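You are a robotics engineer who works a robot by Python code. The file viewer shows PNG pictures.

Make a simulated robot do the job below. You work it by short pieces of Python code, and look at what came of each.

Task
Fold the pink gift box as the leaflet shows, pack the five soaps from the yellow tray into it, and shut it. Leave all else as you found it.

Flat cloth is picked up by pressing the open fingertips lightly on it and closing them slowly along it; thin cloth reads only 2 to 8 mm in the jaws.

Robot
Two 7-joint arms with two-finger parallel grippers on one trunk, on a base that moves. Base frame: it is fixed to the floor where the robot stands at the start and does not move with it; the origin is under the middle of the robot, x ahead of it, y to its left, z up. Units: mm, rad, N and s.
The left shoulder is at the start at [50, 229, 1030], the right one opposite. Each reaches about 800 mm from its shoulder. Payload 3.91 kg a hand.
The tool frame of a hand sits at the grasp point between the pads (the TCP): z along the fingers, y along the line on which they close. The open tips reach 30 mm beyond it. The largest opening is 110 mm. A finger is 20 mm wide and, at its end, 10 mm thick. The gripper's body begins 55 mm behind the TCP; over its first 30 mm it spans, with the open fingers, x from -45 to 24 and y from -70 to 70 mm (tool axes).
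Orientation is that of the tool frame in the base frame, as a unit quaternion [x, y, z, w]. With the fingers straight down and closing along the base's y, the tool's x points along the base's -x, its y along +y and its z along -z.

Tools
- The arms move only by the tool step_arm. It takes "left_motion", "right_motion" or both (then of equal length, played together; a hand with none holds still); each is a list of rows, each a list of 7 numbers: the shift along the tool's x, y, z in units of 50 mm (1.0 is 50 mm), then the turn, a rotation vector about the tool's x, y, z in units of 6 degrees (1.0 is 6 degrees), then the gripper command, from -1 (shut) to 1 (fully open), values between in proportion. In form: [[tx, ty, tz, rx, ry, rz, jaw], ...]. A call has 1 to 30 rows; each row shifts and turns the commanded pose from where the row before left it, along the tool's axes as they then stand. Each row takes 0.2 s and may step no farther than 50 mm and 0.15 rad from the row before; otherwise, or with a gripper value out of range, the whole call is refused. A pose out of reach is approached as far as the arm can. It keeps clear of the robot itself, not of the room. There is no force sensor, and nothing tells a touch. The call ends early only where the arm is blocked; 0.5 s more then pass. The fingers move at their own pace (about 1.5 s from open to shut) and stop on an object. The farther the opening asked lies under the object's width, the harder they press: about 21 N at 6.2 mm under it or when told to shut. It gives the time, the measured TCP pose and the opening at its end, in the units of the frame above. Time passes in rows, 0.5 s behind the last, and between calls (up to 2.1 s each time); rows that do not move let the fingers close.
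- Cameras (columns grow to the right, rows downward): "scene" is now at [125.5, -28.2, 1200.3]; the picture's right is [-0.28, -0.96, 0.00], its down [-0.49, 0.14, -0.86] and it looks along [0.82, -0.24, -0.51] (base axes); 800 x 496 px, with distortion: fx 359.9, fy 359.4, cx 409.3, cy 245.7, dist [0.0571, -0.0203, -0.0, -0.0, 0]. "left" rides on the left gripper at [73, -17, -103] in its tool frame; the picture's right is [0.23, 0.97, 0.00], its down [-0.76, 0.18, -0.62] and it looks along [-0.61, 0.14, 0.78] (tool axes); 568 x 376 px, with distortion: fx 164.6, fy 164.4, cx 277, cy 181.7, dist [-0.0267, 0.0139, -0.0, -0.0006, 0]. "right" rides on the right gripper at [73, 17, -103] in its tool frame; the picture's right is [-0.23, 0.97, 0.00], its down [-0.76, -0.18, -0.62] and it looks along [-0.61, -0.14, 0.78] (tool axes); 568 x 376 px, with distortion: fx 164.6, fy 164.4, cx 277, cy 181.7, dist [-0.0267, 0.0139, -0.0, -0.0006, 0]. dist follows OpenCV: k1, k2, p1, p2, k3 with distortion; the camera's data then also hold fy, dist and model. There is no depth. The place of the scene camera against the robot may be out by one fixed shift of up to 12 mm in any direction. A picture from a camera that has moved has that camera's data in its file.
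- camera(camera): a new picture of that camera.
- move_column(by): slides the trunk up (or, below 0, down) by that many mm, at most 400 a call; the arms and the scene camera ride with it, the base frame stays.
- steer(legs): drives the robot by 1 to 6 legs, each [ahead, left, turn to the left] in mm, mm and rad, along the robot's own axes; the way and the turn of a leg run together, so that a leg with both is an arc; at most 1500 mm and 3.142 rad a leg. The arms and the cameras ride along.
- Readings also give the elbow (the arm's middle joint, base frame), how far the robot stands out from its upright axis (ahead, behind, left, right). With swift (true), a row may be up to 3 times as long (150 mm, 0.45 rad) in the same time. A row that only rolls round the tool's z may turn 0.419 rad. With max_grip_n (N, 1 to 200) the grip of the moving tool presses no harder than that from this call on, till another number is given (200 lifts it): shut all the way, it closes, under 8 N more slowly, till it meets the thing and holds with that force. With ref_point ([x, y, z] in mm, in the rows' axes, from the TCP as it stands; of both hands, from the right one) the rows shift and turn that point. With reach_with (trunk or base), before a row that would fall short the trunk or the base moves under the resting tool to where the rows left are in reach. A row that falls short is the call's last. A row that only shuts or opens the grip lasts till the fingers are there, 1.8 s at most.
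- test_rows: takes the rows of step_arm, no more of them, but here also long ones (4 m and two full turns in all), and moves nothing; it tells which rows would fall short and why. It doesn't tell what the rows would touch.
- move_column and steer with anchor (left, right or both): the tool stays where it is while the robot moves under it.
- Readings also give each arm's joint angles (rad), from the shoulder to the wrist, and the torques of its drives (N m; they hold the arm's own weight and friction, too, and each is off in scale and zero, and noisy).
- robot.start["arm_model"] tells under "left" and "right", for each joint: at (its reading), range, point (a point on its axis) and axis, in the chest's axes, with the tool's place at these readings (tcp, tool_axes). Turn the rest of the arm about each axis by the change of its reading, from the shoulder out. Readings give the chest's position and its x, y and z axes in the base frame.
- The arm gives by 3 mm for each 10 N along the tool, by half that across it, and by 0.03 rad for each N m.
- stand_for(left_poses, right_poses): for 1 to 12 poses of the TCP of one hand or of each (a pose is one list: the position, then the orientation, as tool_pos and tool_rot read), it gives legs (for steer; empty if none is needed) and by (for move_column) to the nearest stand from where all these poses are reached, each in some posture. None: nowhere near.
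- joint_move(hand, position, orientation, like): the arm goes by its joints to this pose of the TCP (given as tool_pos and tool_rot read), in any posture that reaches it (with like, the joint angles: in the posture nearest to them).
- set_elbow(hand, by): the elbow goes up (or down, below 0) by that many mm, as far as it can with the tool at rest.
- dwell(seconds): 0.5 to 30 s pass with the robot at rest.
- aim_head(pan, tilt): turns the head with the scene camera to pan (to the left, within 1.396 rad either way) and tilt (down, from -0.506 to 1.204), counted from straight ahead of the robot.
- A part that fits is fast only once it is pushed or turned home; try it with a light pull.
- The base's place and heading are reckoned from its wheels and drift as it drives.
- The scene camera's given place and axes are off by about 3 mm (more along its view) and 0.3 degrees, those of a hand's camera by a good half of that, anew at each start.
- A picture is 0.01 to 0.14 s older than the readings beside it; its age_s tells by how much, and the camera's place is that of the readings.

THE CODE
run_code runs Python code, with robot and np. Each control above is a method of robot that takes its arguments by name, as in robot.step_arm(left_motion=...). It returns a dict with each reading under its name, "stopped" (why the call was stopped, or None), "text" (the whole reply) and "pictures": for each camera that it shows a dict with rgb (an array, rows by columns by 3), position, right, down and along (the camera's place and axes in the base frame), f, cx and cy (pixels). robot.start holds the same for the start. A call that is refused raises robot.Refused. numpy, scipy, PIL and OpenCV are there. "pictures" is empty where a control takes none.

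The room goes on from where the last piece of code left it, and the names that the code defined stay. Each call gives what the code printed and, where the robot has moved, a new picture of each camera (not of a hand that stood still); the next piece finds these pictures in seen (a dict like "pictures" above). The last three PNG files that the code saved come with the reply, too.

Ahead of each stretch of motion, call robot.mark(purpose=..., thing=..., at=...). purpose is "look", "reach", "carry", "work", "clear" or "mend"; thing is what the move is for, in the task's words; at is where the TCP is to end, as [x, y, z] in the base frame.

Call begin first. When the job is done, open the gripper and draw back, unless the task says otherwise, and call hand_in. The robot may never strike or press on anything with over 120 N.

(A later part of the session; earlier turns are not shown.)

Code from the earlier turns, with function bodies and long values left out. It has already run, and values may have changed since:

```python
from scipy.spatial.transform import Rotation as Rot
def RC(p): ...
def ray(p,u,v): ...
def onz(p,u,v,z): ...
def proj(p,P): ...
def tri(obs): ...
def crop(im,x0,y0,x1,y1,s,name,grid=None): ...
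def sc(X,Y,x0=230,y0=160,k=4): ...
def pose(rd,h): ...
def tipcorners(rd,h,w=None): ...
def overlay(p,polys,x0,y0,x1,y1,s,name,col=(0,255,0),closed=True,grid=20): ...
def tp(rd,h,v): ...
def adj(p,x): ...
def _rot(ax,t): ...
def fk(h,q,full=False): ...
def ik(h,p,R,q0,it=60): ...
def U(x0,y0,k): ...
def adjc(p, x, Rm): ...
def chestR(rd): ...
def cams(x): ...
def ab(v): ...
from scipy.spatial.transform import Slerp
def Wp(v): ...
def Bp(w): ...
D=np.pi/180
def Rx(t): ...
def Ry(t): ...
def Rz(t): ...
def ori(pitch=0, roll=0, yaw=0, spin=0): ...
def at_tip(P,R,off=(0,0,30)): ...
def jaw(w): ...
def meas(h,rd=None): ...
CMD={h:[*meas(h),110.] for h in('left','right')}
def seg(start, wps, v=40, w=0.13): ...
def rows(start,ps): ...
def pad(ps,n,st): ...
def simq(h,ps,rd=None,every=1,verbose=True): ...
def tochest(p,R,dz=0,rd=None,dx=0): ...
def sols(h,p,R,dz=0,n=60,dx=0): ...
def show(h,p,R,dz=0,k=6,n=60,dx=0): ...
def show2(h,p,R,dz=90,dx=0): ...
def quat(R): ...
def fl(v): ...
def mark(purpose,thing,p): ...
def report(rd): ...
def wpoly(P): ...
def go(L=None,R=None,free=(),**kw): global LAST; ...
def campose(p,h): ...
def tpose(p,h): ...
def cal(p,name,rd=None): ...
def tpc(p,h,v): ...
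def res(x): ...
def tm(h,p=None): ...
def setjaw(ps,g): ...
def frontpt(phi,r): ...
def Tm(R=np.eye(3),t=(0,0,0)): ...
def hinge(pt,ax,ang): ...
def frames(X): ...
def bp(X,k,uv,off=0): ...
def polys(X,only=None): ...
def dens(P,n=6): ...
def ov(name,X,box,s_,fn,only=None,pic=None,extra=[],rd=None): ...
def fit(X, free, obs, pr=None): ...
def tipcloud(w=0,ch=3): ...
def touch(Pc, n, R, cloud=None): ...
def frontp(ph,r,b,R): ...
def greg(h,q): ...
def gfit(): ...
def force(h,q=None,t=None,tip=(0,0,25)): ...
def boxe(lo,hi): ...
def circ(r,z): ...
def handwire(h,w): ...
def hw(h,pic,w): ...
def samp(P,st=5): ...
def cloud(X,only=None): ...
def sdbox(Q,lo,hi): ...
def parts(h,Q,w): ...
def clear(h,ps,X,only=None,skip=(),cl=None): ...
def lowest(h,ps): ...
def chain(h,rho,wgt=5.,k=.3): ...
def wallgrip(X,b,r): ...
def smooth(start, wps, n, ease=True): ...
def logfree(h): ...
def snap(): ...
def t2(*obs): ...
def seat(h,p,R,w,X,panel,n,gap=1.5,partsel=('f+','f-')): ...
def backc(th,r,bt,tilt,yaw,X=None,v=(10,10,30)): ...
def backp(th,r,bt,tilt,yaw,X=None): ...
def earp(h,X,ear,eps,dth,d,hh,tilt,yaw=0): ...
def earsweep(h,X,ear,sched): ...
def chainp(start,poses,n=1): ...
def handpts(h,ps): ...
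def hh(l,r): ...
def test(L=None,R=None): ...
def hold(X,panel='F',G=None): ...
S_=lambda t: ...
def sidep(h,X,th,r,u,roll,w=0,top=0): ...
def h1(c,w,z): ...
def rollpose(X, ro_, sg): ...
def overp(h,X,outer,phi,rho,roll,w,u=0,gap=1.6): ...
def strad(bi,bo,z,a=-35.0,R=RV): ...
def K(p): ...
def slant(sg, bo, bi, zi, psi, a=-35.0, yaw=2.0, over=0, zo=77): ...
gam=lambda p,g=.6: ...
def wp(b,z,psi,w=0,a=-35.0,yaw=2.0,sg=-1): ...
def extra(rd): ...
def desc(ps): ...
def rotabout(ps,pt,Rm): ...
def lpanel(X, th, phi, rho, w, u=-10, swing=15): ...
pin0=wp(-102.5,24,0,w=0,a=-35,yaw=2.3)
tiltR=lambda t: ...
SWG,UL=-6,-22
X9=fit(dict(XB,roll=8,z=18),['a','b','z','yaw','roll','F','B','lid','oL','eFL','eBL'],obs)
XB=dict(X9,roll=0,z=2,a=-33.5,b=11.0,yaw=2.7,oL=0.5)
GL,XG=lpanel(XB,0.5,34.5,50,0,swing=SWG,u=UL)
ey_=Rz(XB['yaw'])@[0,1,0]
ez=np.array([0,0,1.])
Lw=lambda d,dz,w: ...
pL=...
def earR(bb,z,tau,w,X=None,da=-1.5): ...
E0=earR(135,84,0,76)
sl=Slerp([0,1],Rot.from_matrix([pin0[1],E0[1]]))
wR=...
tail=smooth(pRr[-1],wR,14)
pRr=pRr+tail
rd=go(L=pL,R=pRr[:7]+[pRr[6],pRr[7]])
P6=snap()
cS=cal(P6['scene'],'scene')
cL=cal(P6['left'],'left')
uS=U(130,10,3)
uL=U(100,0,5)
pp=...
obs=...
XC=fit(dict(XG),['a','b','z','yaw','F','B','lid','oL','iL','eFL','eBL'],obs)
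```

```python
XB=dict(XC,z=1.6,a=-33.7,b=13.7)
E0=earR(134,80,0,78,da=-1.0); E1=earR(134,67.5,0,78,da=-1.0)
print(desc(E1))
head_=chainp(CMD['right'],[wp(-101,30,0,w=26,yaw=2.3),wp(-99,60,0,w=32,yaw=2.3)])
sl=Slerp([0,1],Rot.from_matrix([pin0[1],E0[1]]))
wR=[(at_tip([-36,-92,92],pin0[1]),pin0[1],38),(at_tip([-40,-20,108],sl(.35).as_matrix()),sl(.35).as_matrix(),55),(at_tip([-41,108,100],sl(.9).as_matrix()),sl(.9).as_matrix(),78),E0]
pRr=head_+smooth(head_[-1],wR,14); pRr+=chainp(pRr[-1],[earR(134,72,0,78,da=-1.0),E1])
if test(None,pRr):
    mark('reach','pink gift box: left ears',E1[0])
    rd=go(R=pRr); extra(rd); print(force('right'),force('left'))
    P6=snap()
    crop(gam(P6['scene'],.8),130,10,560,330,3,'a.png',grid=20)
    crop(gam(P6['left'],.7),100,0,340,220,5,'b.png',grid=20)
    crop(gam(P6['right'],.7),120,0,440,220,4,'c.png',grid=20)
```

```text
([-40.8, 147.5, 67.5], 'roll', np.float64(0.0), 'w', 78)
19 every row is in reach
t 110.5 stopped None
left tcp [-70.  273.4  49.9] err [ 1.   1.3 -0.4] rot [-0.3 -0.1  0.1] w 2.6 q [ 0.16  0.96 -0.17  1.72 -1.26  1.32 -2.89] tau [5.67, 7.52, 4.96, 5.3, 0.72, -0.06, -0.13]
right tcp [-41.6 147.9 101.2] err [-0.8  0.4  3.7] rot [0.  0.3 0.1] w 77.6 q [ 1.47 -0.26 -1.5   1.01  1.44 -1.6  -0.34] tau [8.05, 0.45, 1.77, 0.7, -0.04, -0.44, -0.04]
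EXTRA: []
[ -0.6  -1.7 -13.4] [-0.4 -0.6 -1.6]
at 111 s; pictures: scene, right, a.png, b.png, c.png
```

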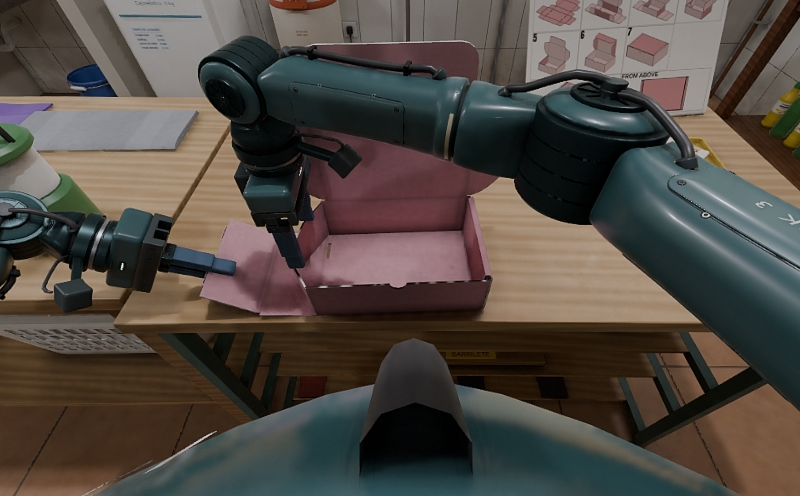

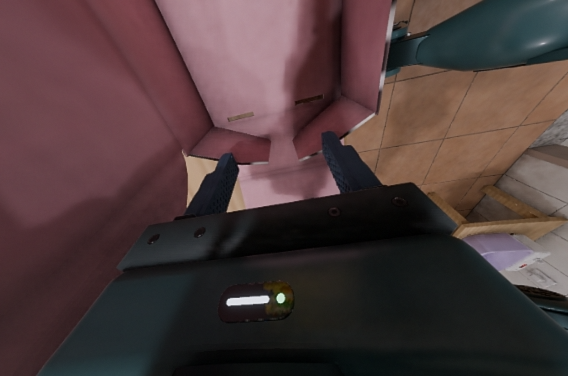

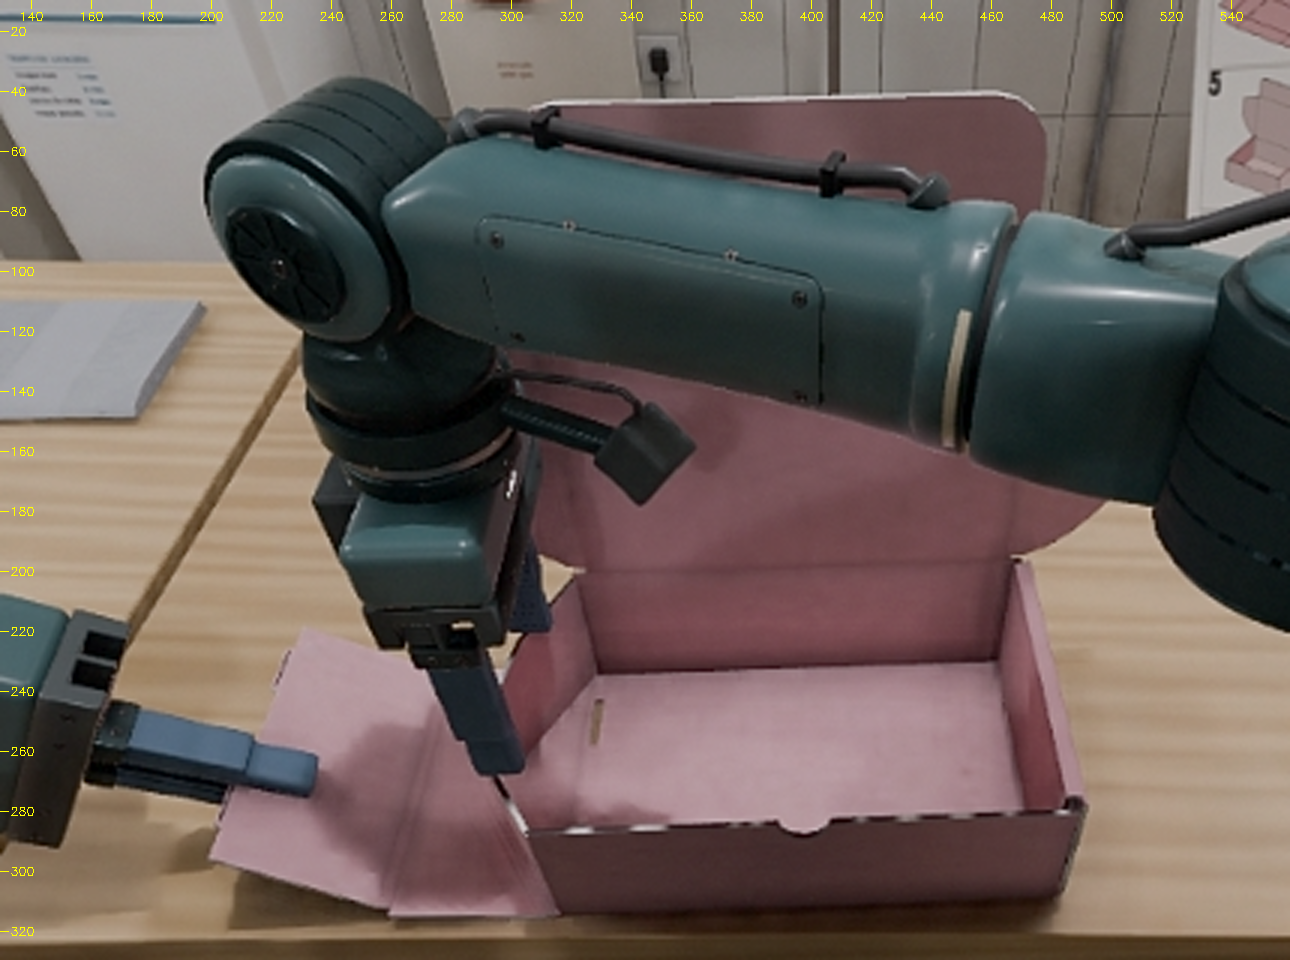

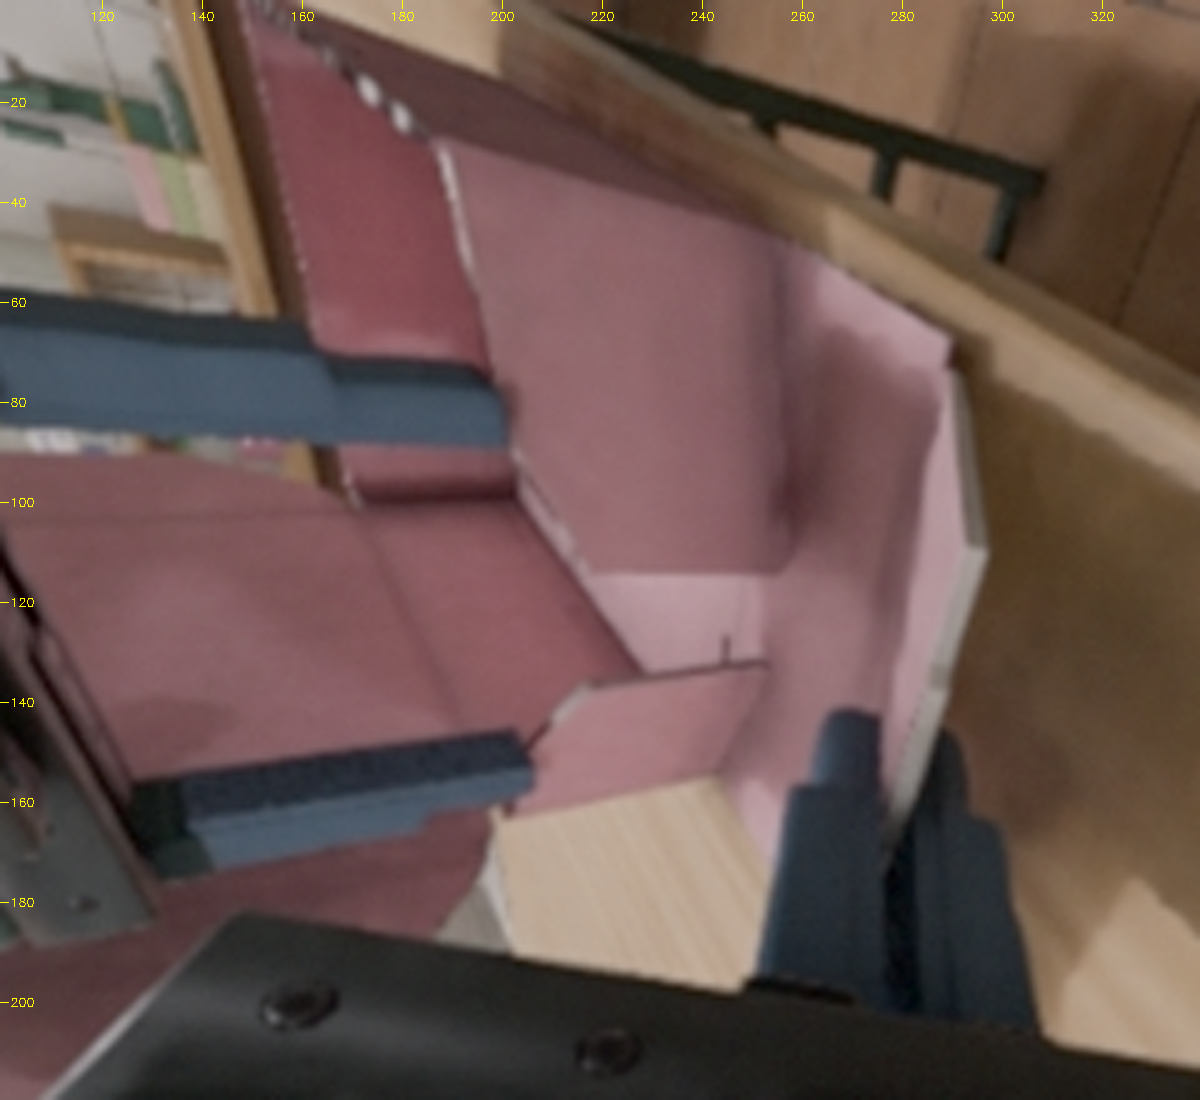

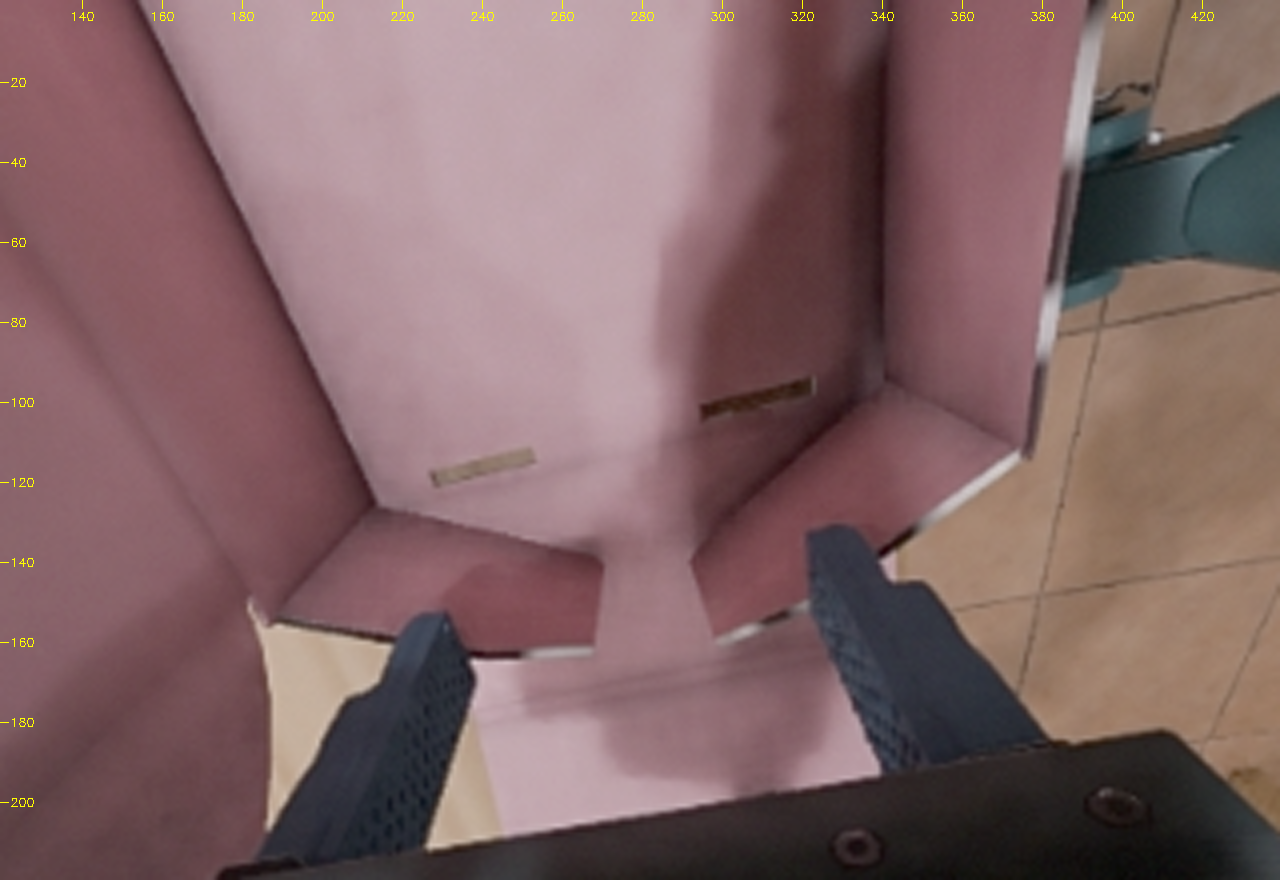

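```python
KK=[earR(129,68.3,1,78,da=-1),earR(121,68.5,3,74,da=-1),earR(113,68.3,5,70,da=-1),earR(106,68,6,70,da=-1)]
pRr=chainp(CMD['right'],KK)
mark('work','pink gift box: left ears',KK[-1][0])
rd=go(R=pRr); extra(rd); print(force('right'),force('left'))
P6=snap()
crop(gam(P6['scene'],.8),130,10,560,330,3,'a.png',grid=20)
crop(gam(P6['left'],.7),100,0,340,220,5,'b.png',grid=20)
crop(gam(P6['right'],.7),120,0,440,220,4,'c.png',grid=20)
```

```text
t 111.7 stopped None
left tcp [-70.  273.4  49.9] err [ 0.9  1.2 -0.4] rot [-0.4  0.1  0.1] w 2.6 q [ 0.16  0.96 -0.16  1.73 -1.26  1.32 -2.88] tau [6.36, 7.88, 5.06, 4.46, 0.59, -0.24, -0.11]
right tcp [-39.2 117.2  99.6] err [0.2 0.8 1.7] rot [0.2 0.2 0. ] w 69.4 q [ 1.46 -0.08 -1.48  1.23  1.47 -1.52 -0.31] tau [10.59, -0.23, 3.89, 1.34, 0.2, -0.37, -0.19]
EXTRA: []
[-1.5 -0.8 -6.8] [ 0.5  0.3 -1.7]
at 112 s; pictures: scene, right, a.png, b.png, c.png
```

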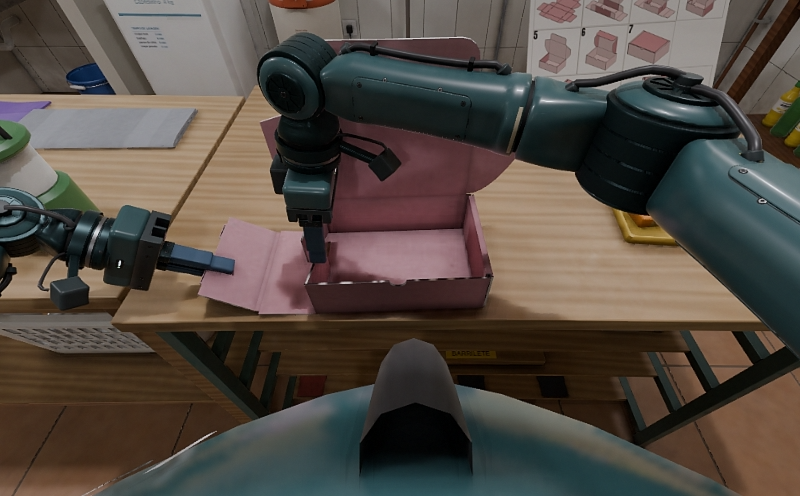

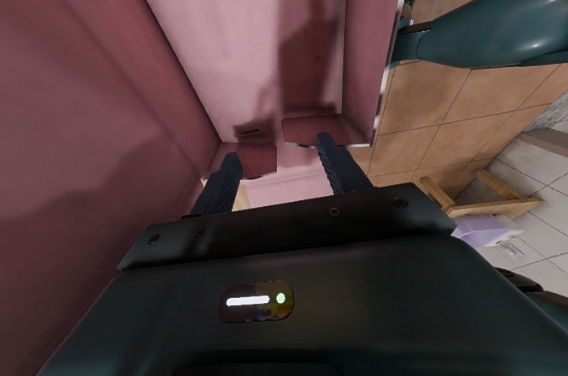

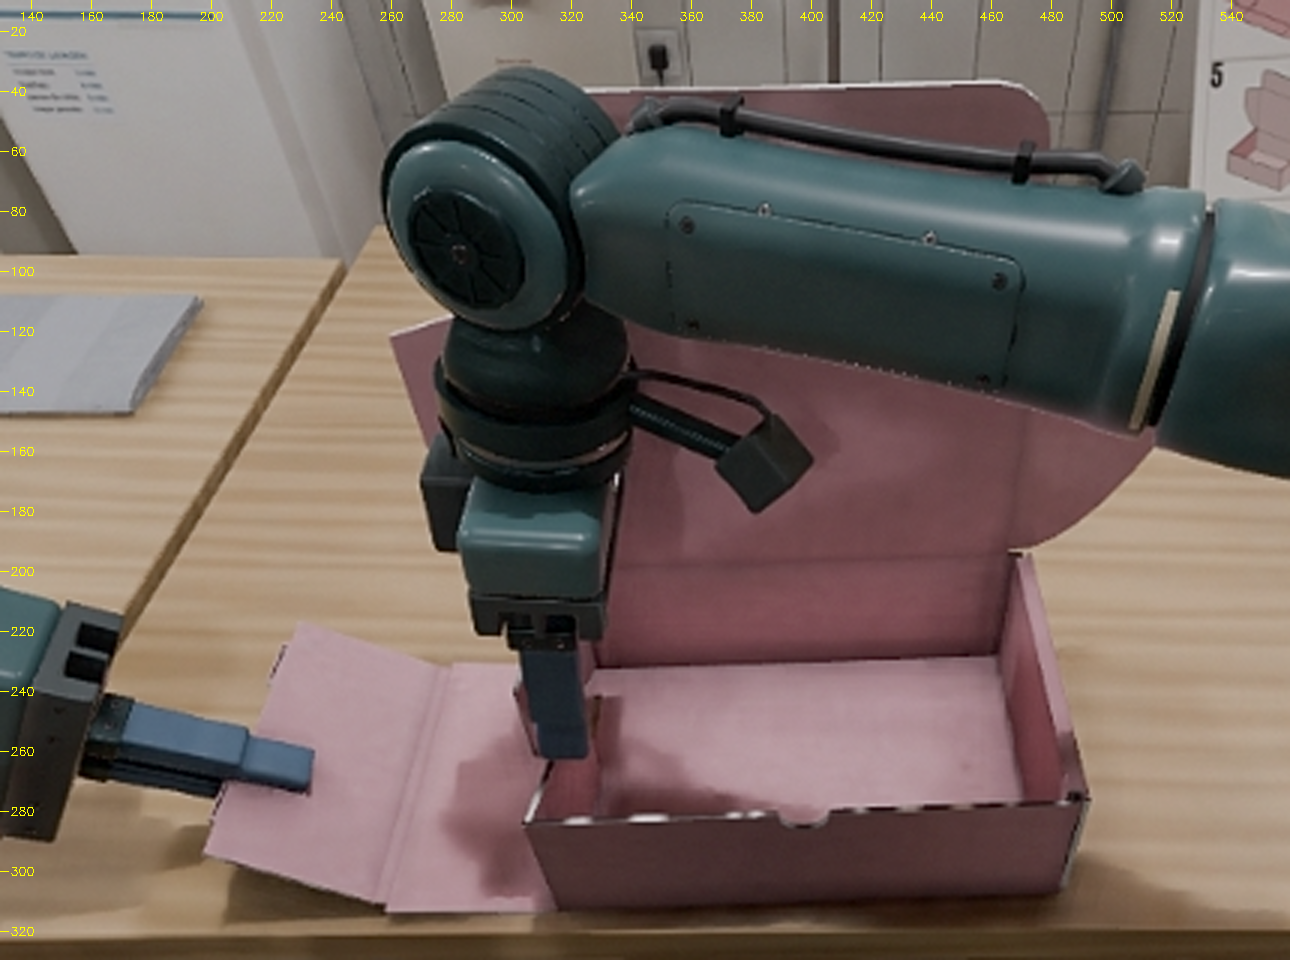

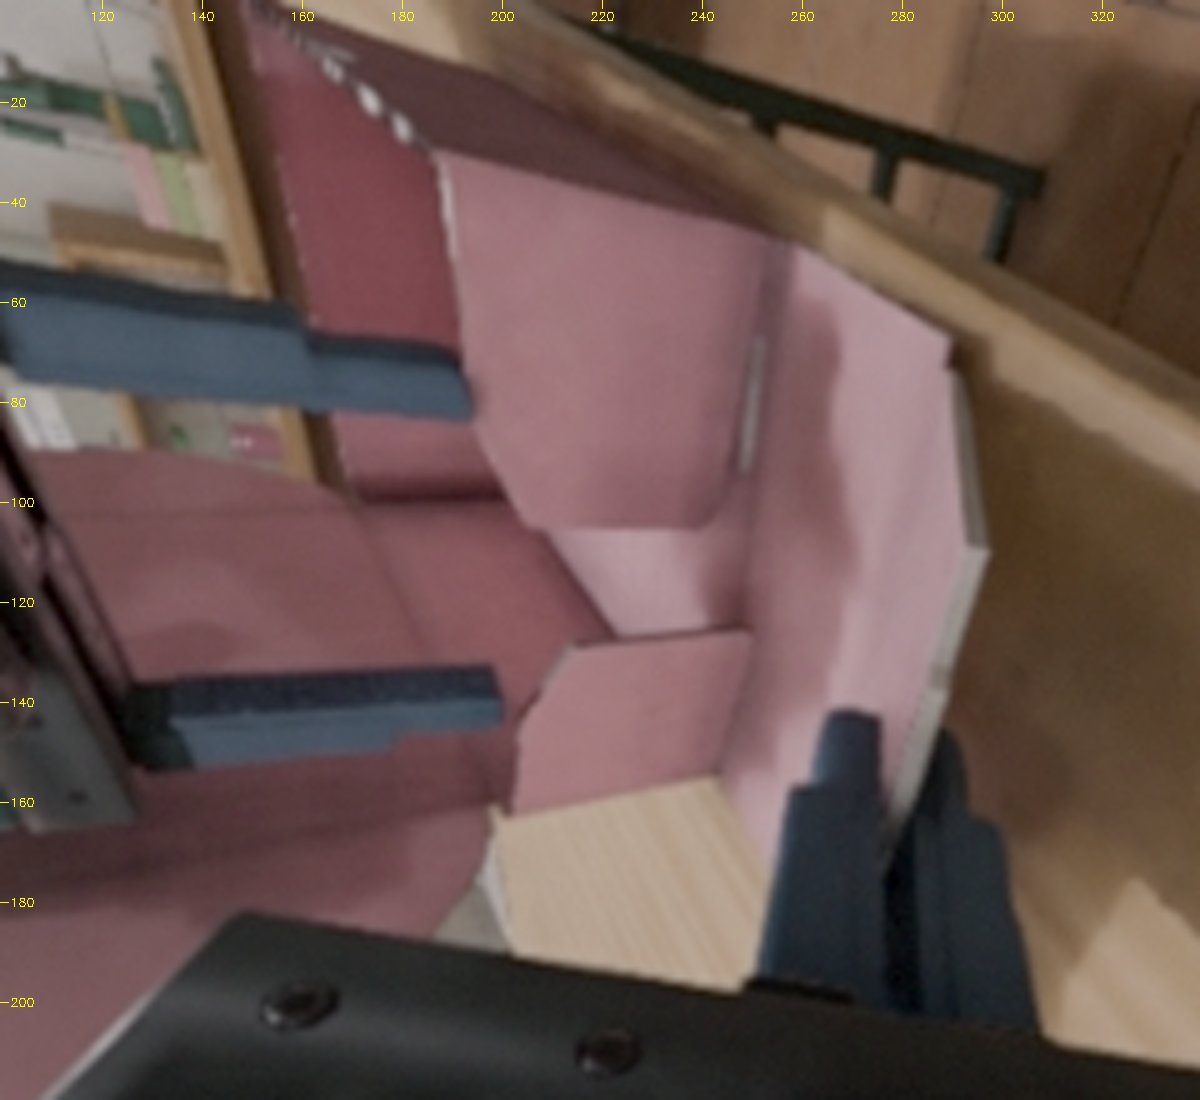

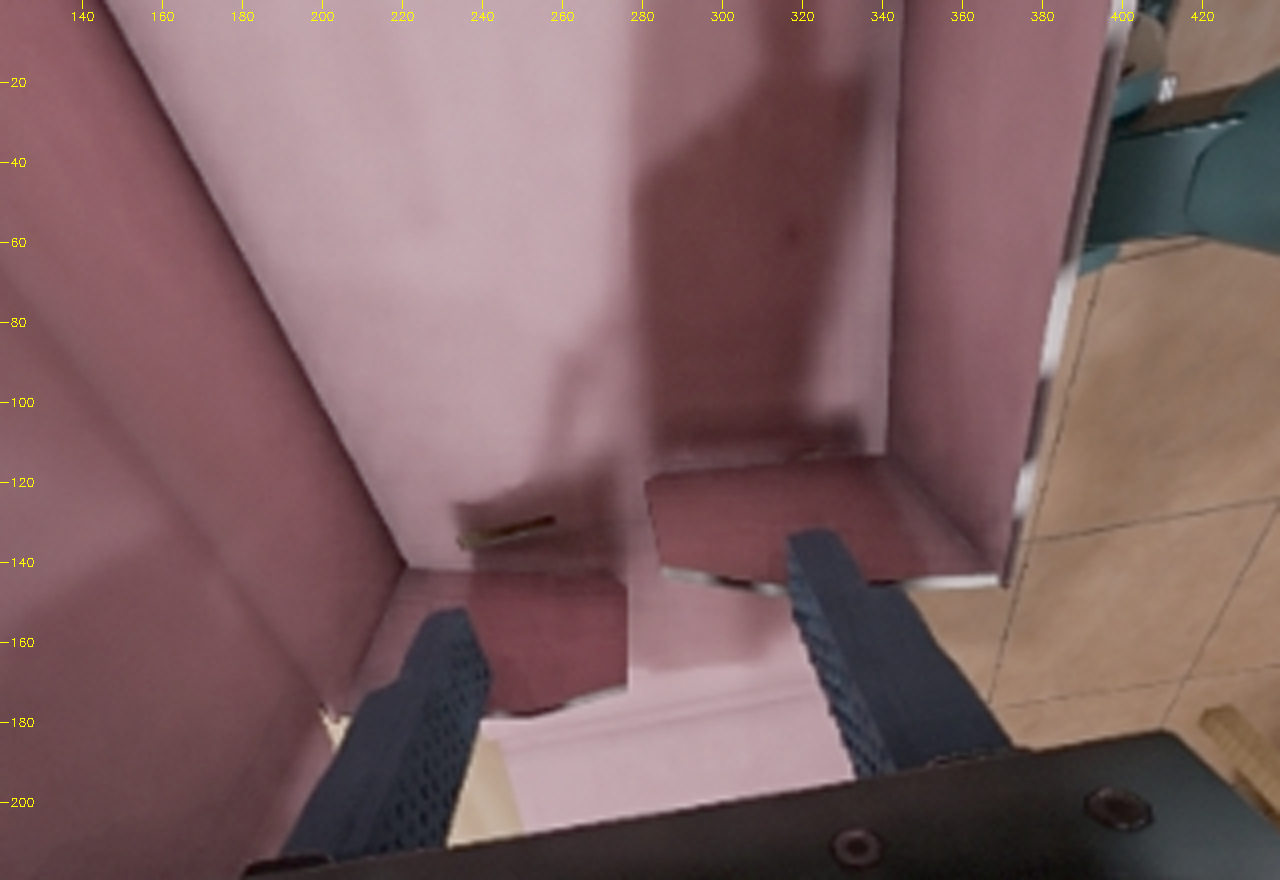

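```python
cS=cal(P6['scene'],'scene'); cL=cal(P6['left'],'left'); cR=cal(P6['right'],'right'); uS=U(130,10,3); uL=U(100,0,5); uR=U(120,0,4)
pp={'eF tip top':((663,572),(527,526)),'eF tip bot':((647,480),(712,525)),'eB tip top':((627,686),(572,648)),'eB tip bot':((625,578),(750,632)),'eB chamfer':((520,714),(520,712)),'eF chamfer':((772,590),(478,425)),'F top left':((1000,580),(438,152)),'B top left':((342,712),(508,815)),'B bot left':((405,567),(720,778))}
for k,(r1_,l1_) in pp.items(): print(k,t2((cR,*uR(*r1_)),(cL,*uL(*l1_))))
obs=[(cS,'F',(-149.5,115.5),uS(526,823)),(cS,'F',(-149.5,-115.5),uS(1083,800)),(cS,'lid',(150,-108),uS(1008,550)),(cL,'iL',(-71,269),uL(980,550)),(cL,'oL',(-76.5,191.5),uL(950,345)),(cL,'F',(-149.5,115.5),uL(438,152)),(cL,'eFL',(-131,188),uL(527,526)),(cL,'eBL',(131,188),uL(572,648)),(cL,'eBL',(80,188),uL(750,632)),
(cR,'eFL',(-131,188),uR(663,572)),(cR,'eBL',(131,188),uR(627,686)),(cR,'eBL',(80,188),uR(625,578)),(cR,'F',(-149.5,115.5),uR(1000,580)),(cR,'base',(76,114.5),uR(405,567)),(cR,'base',(-76,114.5),uR(885,456)),(cR,'B',(147.5,115.5),uR(342,712))]
XC=fit(dict(XC,eFL=97,eBL=78),['a','b','z','yaw','F','B','oL','iL','eFL','eBL'],obs)
for k,u in(('eFL',-145),('eBL',145)): print(k,[bp(XC,k,(u,115.5+s_)).round(1) for s_ in(30,40,47)])
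p_,R_=meas('right'); print('tips',[(p_+R_@[0,s_*40,30]).round(1) for s_ in(1,-1)])
```

```text
eF tip top (array([-46.5, 120.5,  59.1]), [array([ 0.1, -0.1]), array([-0. ,  0.1])])
eF tip bot (array([-45.7, 120.7,   8. ]), [array([ 0.5, -0.3]), array([-0.1,  0.5])])
eB tip top (array([-31.8, 153.5,  58.8]), [array([ 0.1, -0.1]), array([-0. ,  0.1])])
eB tip bot (array([-32.1, 151.8,   8.7]), [array([-0.5,  0.5]), array([ 0.1, -0.6])])
eB chamfer (array([ -6.7, 145.1,  71. ]), [array([ 1. , -1.3]), array([-0.6,  1.1])])
eF chamfer (array([-70.4, 123.3,  69.1]), [array([ 0.9, -0.5]), array([0.1, 0.8])])
F top left (array([-118.5,  128.6,   72.3]), [array([ 0.5, -0.1]), array([0.3, 0.6])])
B top left (array([ 36.7, 135.1,  73.5]), [array([-0.2,  0.3]), array([ 0.1, -0.2])])
B bot left (array([ 36.6, 136.4,   3.1]), [array([ 0. , -0.1]), array([-0.,  0.])])
{'a': np.float64(-33.6), 'b': np.float64(16.9), 'z': np.float64(2.1), 'yaw': np.float64(2.9), 'F': np.float64(88.5), 'B': np.float64(88.5), 'oL': np.float64(4.8), 'iL': np.float64(11.2), 'eFL': np.float64(98.7), 'eBL': np.float64(73.8)} res [-2.1 -0.2 -1.6 -0.2 -1.4  0.   0.1 -0.2 -0.1  0.2 -2.1 -0.2  1.4  0.5  1.   0.2  2.  -0.6 -0.4 -0.6 -0.7 -1.1 -0.1  0.2  1.6  0.7 -0.2 -1.3  0.5 -2.  -2.2
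  0.6]
eFL [array([-88.7, 125.2,  70.4]), array([-78.8, 124.2,  70.6]), array([-71.8, 123.5,  70.8])]
eBL [array([ 10.6, 143.2,  70.4]), array([  0.8, 145.5,  70.6]), array([ -6. , 147.1,  70.8])]
tips [array([-79.4, 118.6,  69.9]), array([  0.5, 122.3,  69.6])]
at 112 s; pictures: none, as the robot has not moved
```

```python
p0_,R0_,w0_=CMD['right']
Pf=p0_+R0_@[0,40,30]; print(Pf.round(1))
def hookp(dy,lift,shift=(0,0,0),tau=0):
    Rm=Rz(dy)@Rot.from_rotvec(Rz(XB['yaw'])@[0,-1,0]*np.arcsin(lift/80)).as_matrix()@Rot.from_rotvec(Rz(XB['yaw'])@[1,0,0]*tau*D).as_matrix()
    p,R,w=rotabout((p0_,R0_,w0_),Pf,Rm); return (p+np.array(shift,float)+[0,0,-.5],R,w)
KK=[hookp(2,3.5),hookp(9,4.5),hookp(17,4.5),hookp(25,4.5),hookp(31,2),hookp(32,-6),hookp(27,-8),hookp(20,-8,(0,-1,0)),hookp(13,-8,(0,-2,0)),hookp(7,-8,(0,-3,0))]
for ps in KK: print((ps[0]+ps[1]@[0,-40,30]).round(1),clear('right',ps,XC,only=['eBL','lid','fL','B'])[:2])
pRr=chainp(CMD['right'],KK)
if test(None,pRr):
    mark('mend','pink gift box: left back ear',KK[-1][0])
    rd=go(R=pRr); extra(rd); print(force('right'),force('left'))
    P6=snap()
    crop(gam(P6['left'],.7),100,0,340,220,5,'b.png',grid=20)
    crop(gam(P6['right'],.7),120,0,440,220,4,'c.png',grid=20)
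```

```text
[-79.5 117.7  68. ]
[  0.2 124.1  71. ] [(10.0, 'f-', 'eBL'), (26.9, 'body', 'lid')]
[ -1.2 133.8  72. ] [(2.9, 'f-', 'eBL'), (25.2, 'body', 'lid')]
[ -4.2 144.5  72. ] [(1.6, 'f-', 'eBL'), (23.4, 'body', 'lid')]
[ -8.7 154.7  72. ] [(0.6, 'f-', 'eBL'), (24.0, 'body', 'fL')]
[-12.9 162.   69.5] [(2.7, 'f-', 'eBL'), (23.2, 'body', 'fL')]
[-13.8 163.   61.5] [(3.3, 'f-', 'eBL'), (13.7, 'body', 'fL')]
[-10.3 157.   59.5] [(-1.0, 'f-', 'eBL'), (8.1, 'body', 'fL')]
[ -6.  147.3  59.5] [(-4.5, 'f-', 'eBL'), (6.2, 'body', 'lid')]
[ -2.8 137.1  59.5] [(-0.7, 'f-', 'eBL'), (6.9, 'body', 'lid')]
[ -1.  128.   59.5] [(6.4, 'f-', 'eBL'), (8.9, 'body', 'lid')]
10 every row is in reach
t 114.1 stopped None
left tcp [-70.  273.4  49.9] err [ 0.9  1.2 -0.4] rot [-0.4  0.1  0.1] w 2.6 q [ 0.16  0.96 -0.17  1.72 -1.26  1.32 -2.89] tau [6.78, 8.47, 4.96, 5.16, 0.54, -0.15, -0.03]
right tcp [-37.1 119.4  94.6] err [-0.4  0.7  1.4] rot [-0.1 -0.   0.2] w 69.7 q [ 1.44 -0.14 -1.47  1.08  1.54 -1.58 -0.52] tau [10.72, -0.66, 3.15, 1.44, 0.1, -0.24, 0.0]
EXTRA: []
[-1.5 -0.2 -8. ] [-0.   0.6 -1.4]
at 114 s; pictures: scene, right, b.png, c.png
```

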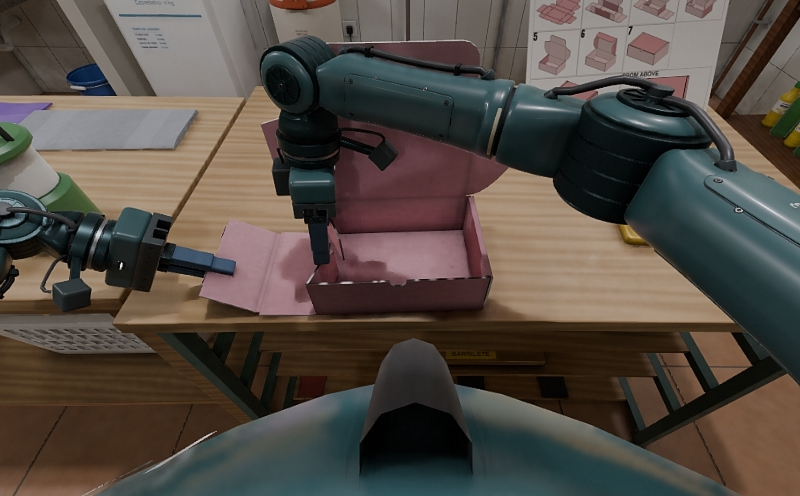

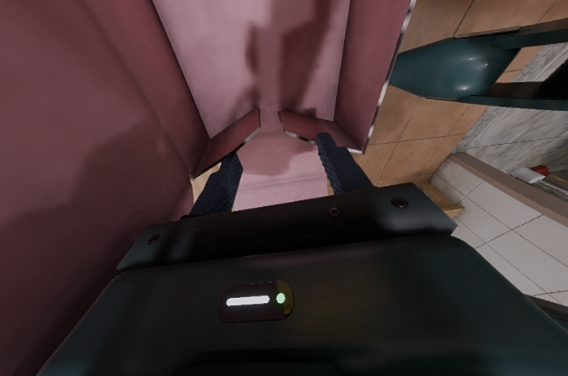

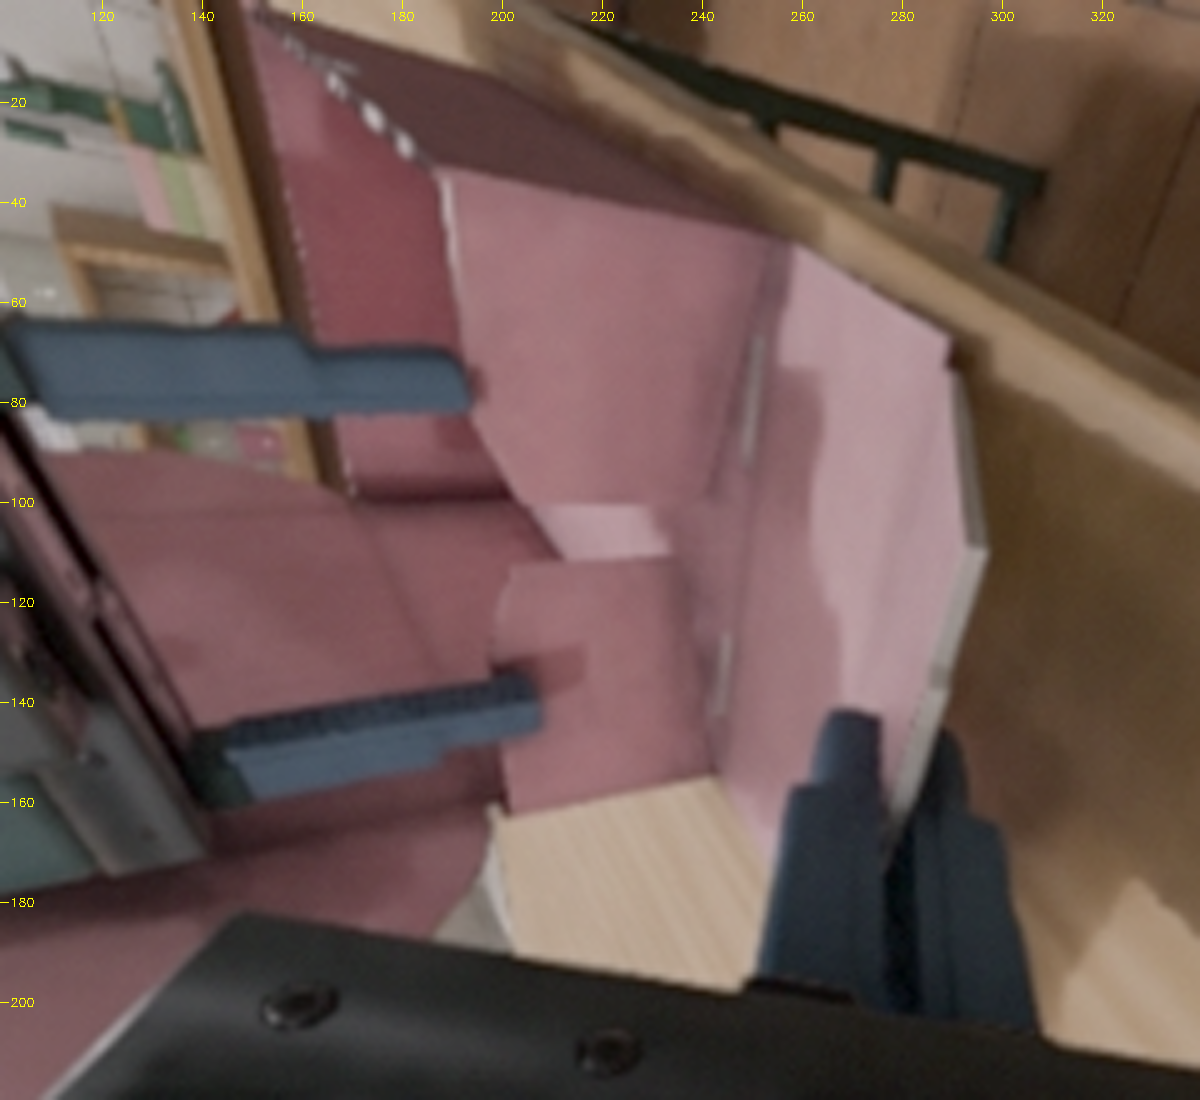

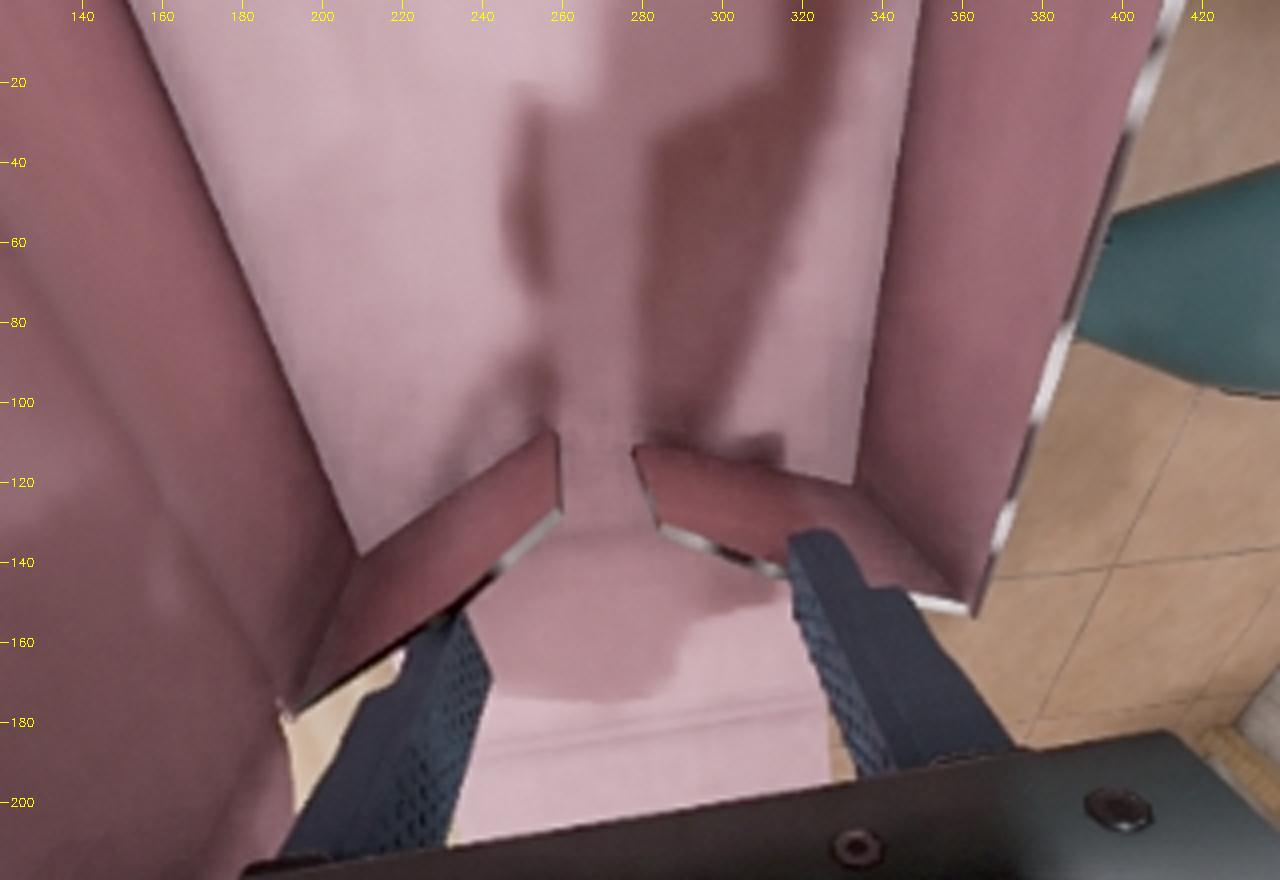

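```python
XC=dict(XC,eFL=104,eBL=114,b=16.3)
pm_,Rm_=meas('left'); Ti=frames(XC)['iL']; Gh=np.linalg.inv(Ti)@Tm(Rm_,pm_)
print('tip in panel frame',(Gh@[0,0,30,1])[:3].round(1), Rot.from_matrix(Gh[:3,:3]).as_euler('xyz',degrees=True).round(1))
dcmd=CMD['left'][0]-pm_
def lraise(th,phi,dn=0,w=0):
    Xe=dict(XC,oL=th,sL=phi*.6,iL=phi*.4); T=frames(Xe)['iL']@Gh
    return (T[:3,3]+dcmd*max(0,1-th/60)-[0,0,dn],T[:3,:3],w),Xe
for th,ph in ((12,22),(22,15),(33,8),(44,2),(55,-4),(65,-9),(74,-13),(80,-16),(84,-18),(84,-25)):
    ps,Xe=lraise(th,ph); print(th,ph,desc(ps),hh(ps,CMD['right']),clear('right',CMD['right'],Xe,only=['oL','sL','iL'])[:1],clear('left',ps,Xe,only=['lid','fL','tk'])[:1])
```

```text
tip in panel frame [-20.4 240.9  -1.7] [ -91.4    0.1 -174.2]
12 22 ([-66.4, 246.2, 43.3], 'roll', np.float64(-54.4), 'w', 0) 117 [(56.1, 'f-', 'oL')] [(132.4, 'f-', 'fL')]
22 15 ([-66.0, 241.1, 58.0], 'roll', np.float64(-51.4), 'w', 0) 111 [(52.6, 'f-', 'oL')] [(123.8, 'f-', 'fL')]
33 8 ([-65.4, 232.6, 73.5], 'roll', np.float64(-47.4), 'w', 0) 102 [(47.0, 'f-', 'oL')] [(114.5, 'f-', 'fL')]
44 2 ([-64.6, 221.0, 87.9], 'roll', np.float64(-42.4), 'w', 0) 83 [(39.7, 'f-', 'oL')] [(106.2, 'f-', 'fL')]
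55 -4 ([-63.8, 207.1, 100.2], 'roll', np.float64(-37.3), 'w', 0) 62 [(30.9, 'f-', 'oL')] [(95.2, 'body', 'fL')]
65 -9 ([-62.9, 192.5, 109.4], 'roll', np.float64(-32.3), 'w', 0) 41 [(21.9, 'f-', 'oL')] [(83.4, 'body', 'fL')]
74 -13 ([-62.2, 177.9, 115.9], 'roll', np.float64(-27.3), 'w', 0) 24 [(13.3, 'f-', 'oL')] [(77.6, 'body', 'fL')]
80 -16 ([-61.7, 168.0, 118.9], 'roll', np.float64(-24.3), 'w', 0) 12 [(7.7, 'f-', 'oL')] [(75.4, 'body', 'fL')]
84 -18 ([-61.4, 161.2, 120.4], 'roll', np.float64(-22.3), 'w', 0) 3 [(3.7, 'f-', 'oL')] [(73.8, 'body', 'fL')]
84 -25 ([-61.6, 166.2, 117.6], 'roll', np.float64(-29.3), 'w', 0) 16 [(3.7, 'f-', 'oL')] [(76.1, 'body', 'fL')]
at 114 s; pictures: none, as the robot has not moved
```

```python
sch=[(10,24,0),(19,16,0),(29,9,0),(40,2,0),(51,-5,0.3),(61,-11,.6),(70,-16,1),(77,-20,1.2),(82,-22,1.5),(83.5,-22,1.5)]
pL=chainp(CMD['left'],[lraise(*s_)[0] for s_ in sch])
pRr=chainp(CMD['right'],[hookp(7,-8,(0,-3,-.3),tau=t) for t in(0,0,0,0,1.5,3.5,5.5,7,8,8)])
print([hh(l,r) for l,r in zip(pL,pRr)])
if test(pL,pRr):
    mark('work','pink gift box: left side wall',pL[-1][0])
    rd=go(L=pL,R=pRr); extra(rd); print(force('right'),force('left'))
    P6=snap()
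    crop(gam(P6['scene'],.8),130,10,560,330,3,'a.png',grid=20)
    crop(gam(P6['left'],.7),100,0,400,220,4,'b.png',grid=20)
    crop(gam(P6['right'],.7),120,0,440,220,4,'c.png',grid=20)
```

```text
[118, 113, 107, 94, 77, 63, 50, 40, 31, 27]
10 every row is in reach
t 116.5 stopped None
left tcp [-67.2 180.7 144.7] err [-2.   2.1  1. ] rot [ 0.3 -0.3 -0.1] w 2.7 q [ 0.79  0.85 -0.57  2.04 -1.69  1.64 -2.16] tau [10.03, 1.63, 5.51, 3.09, 0.27, -1.17, -0.08]
right tcp [-36.8 115.2  93.6] err [-0.6  0.5  1.4] rot [ 0.1 -0.   0.3] w 69.6 q [ 1.39 -0.04 -1.41  1.18  1.54 -1.49 -0.53] tau [10.28, -0.89, 2.78, 1.3, 0.17, -0.51, -0.1]
EXTRA: []
[-2.2 -0.5 -8.7] [ 3.  -3.2 -0. ]
at 116 s; pictures: scene, right, left, a.png, b.png, c.png
```

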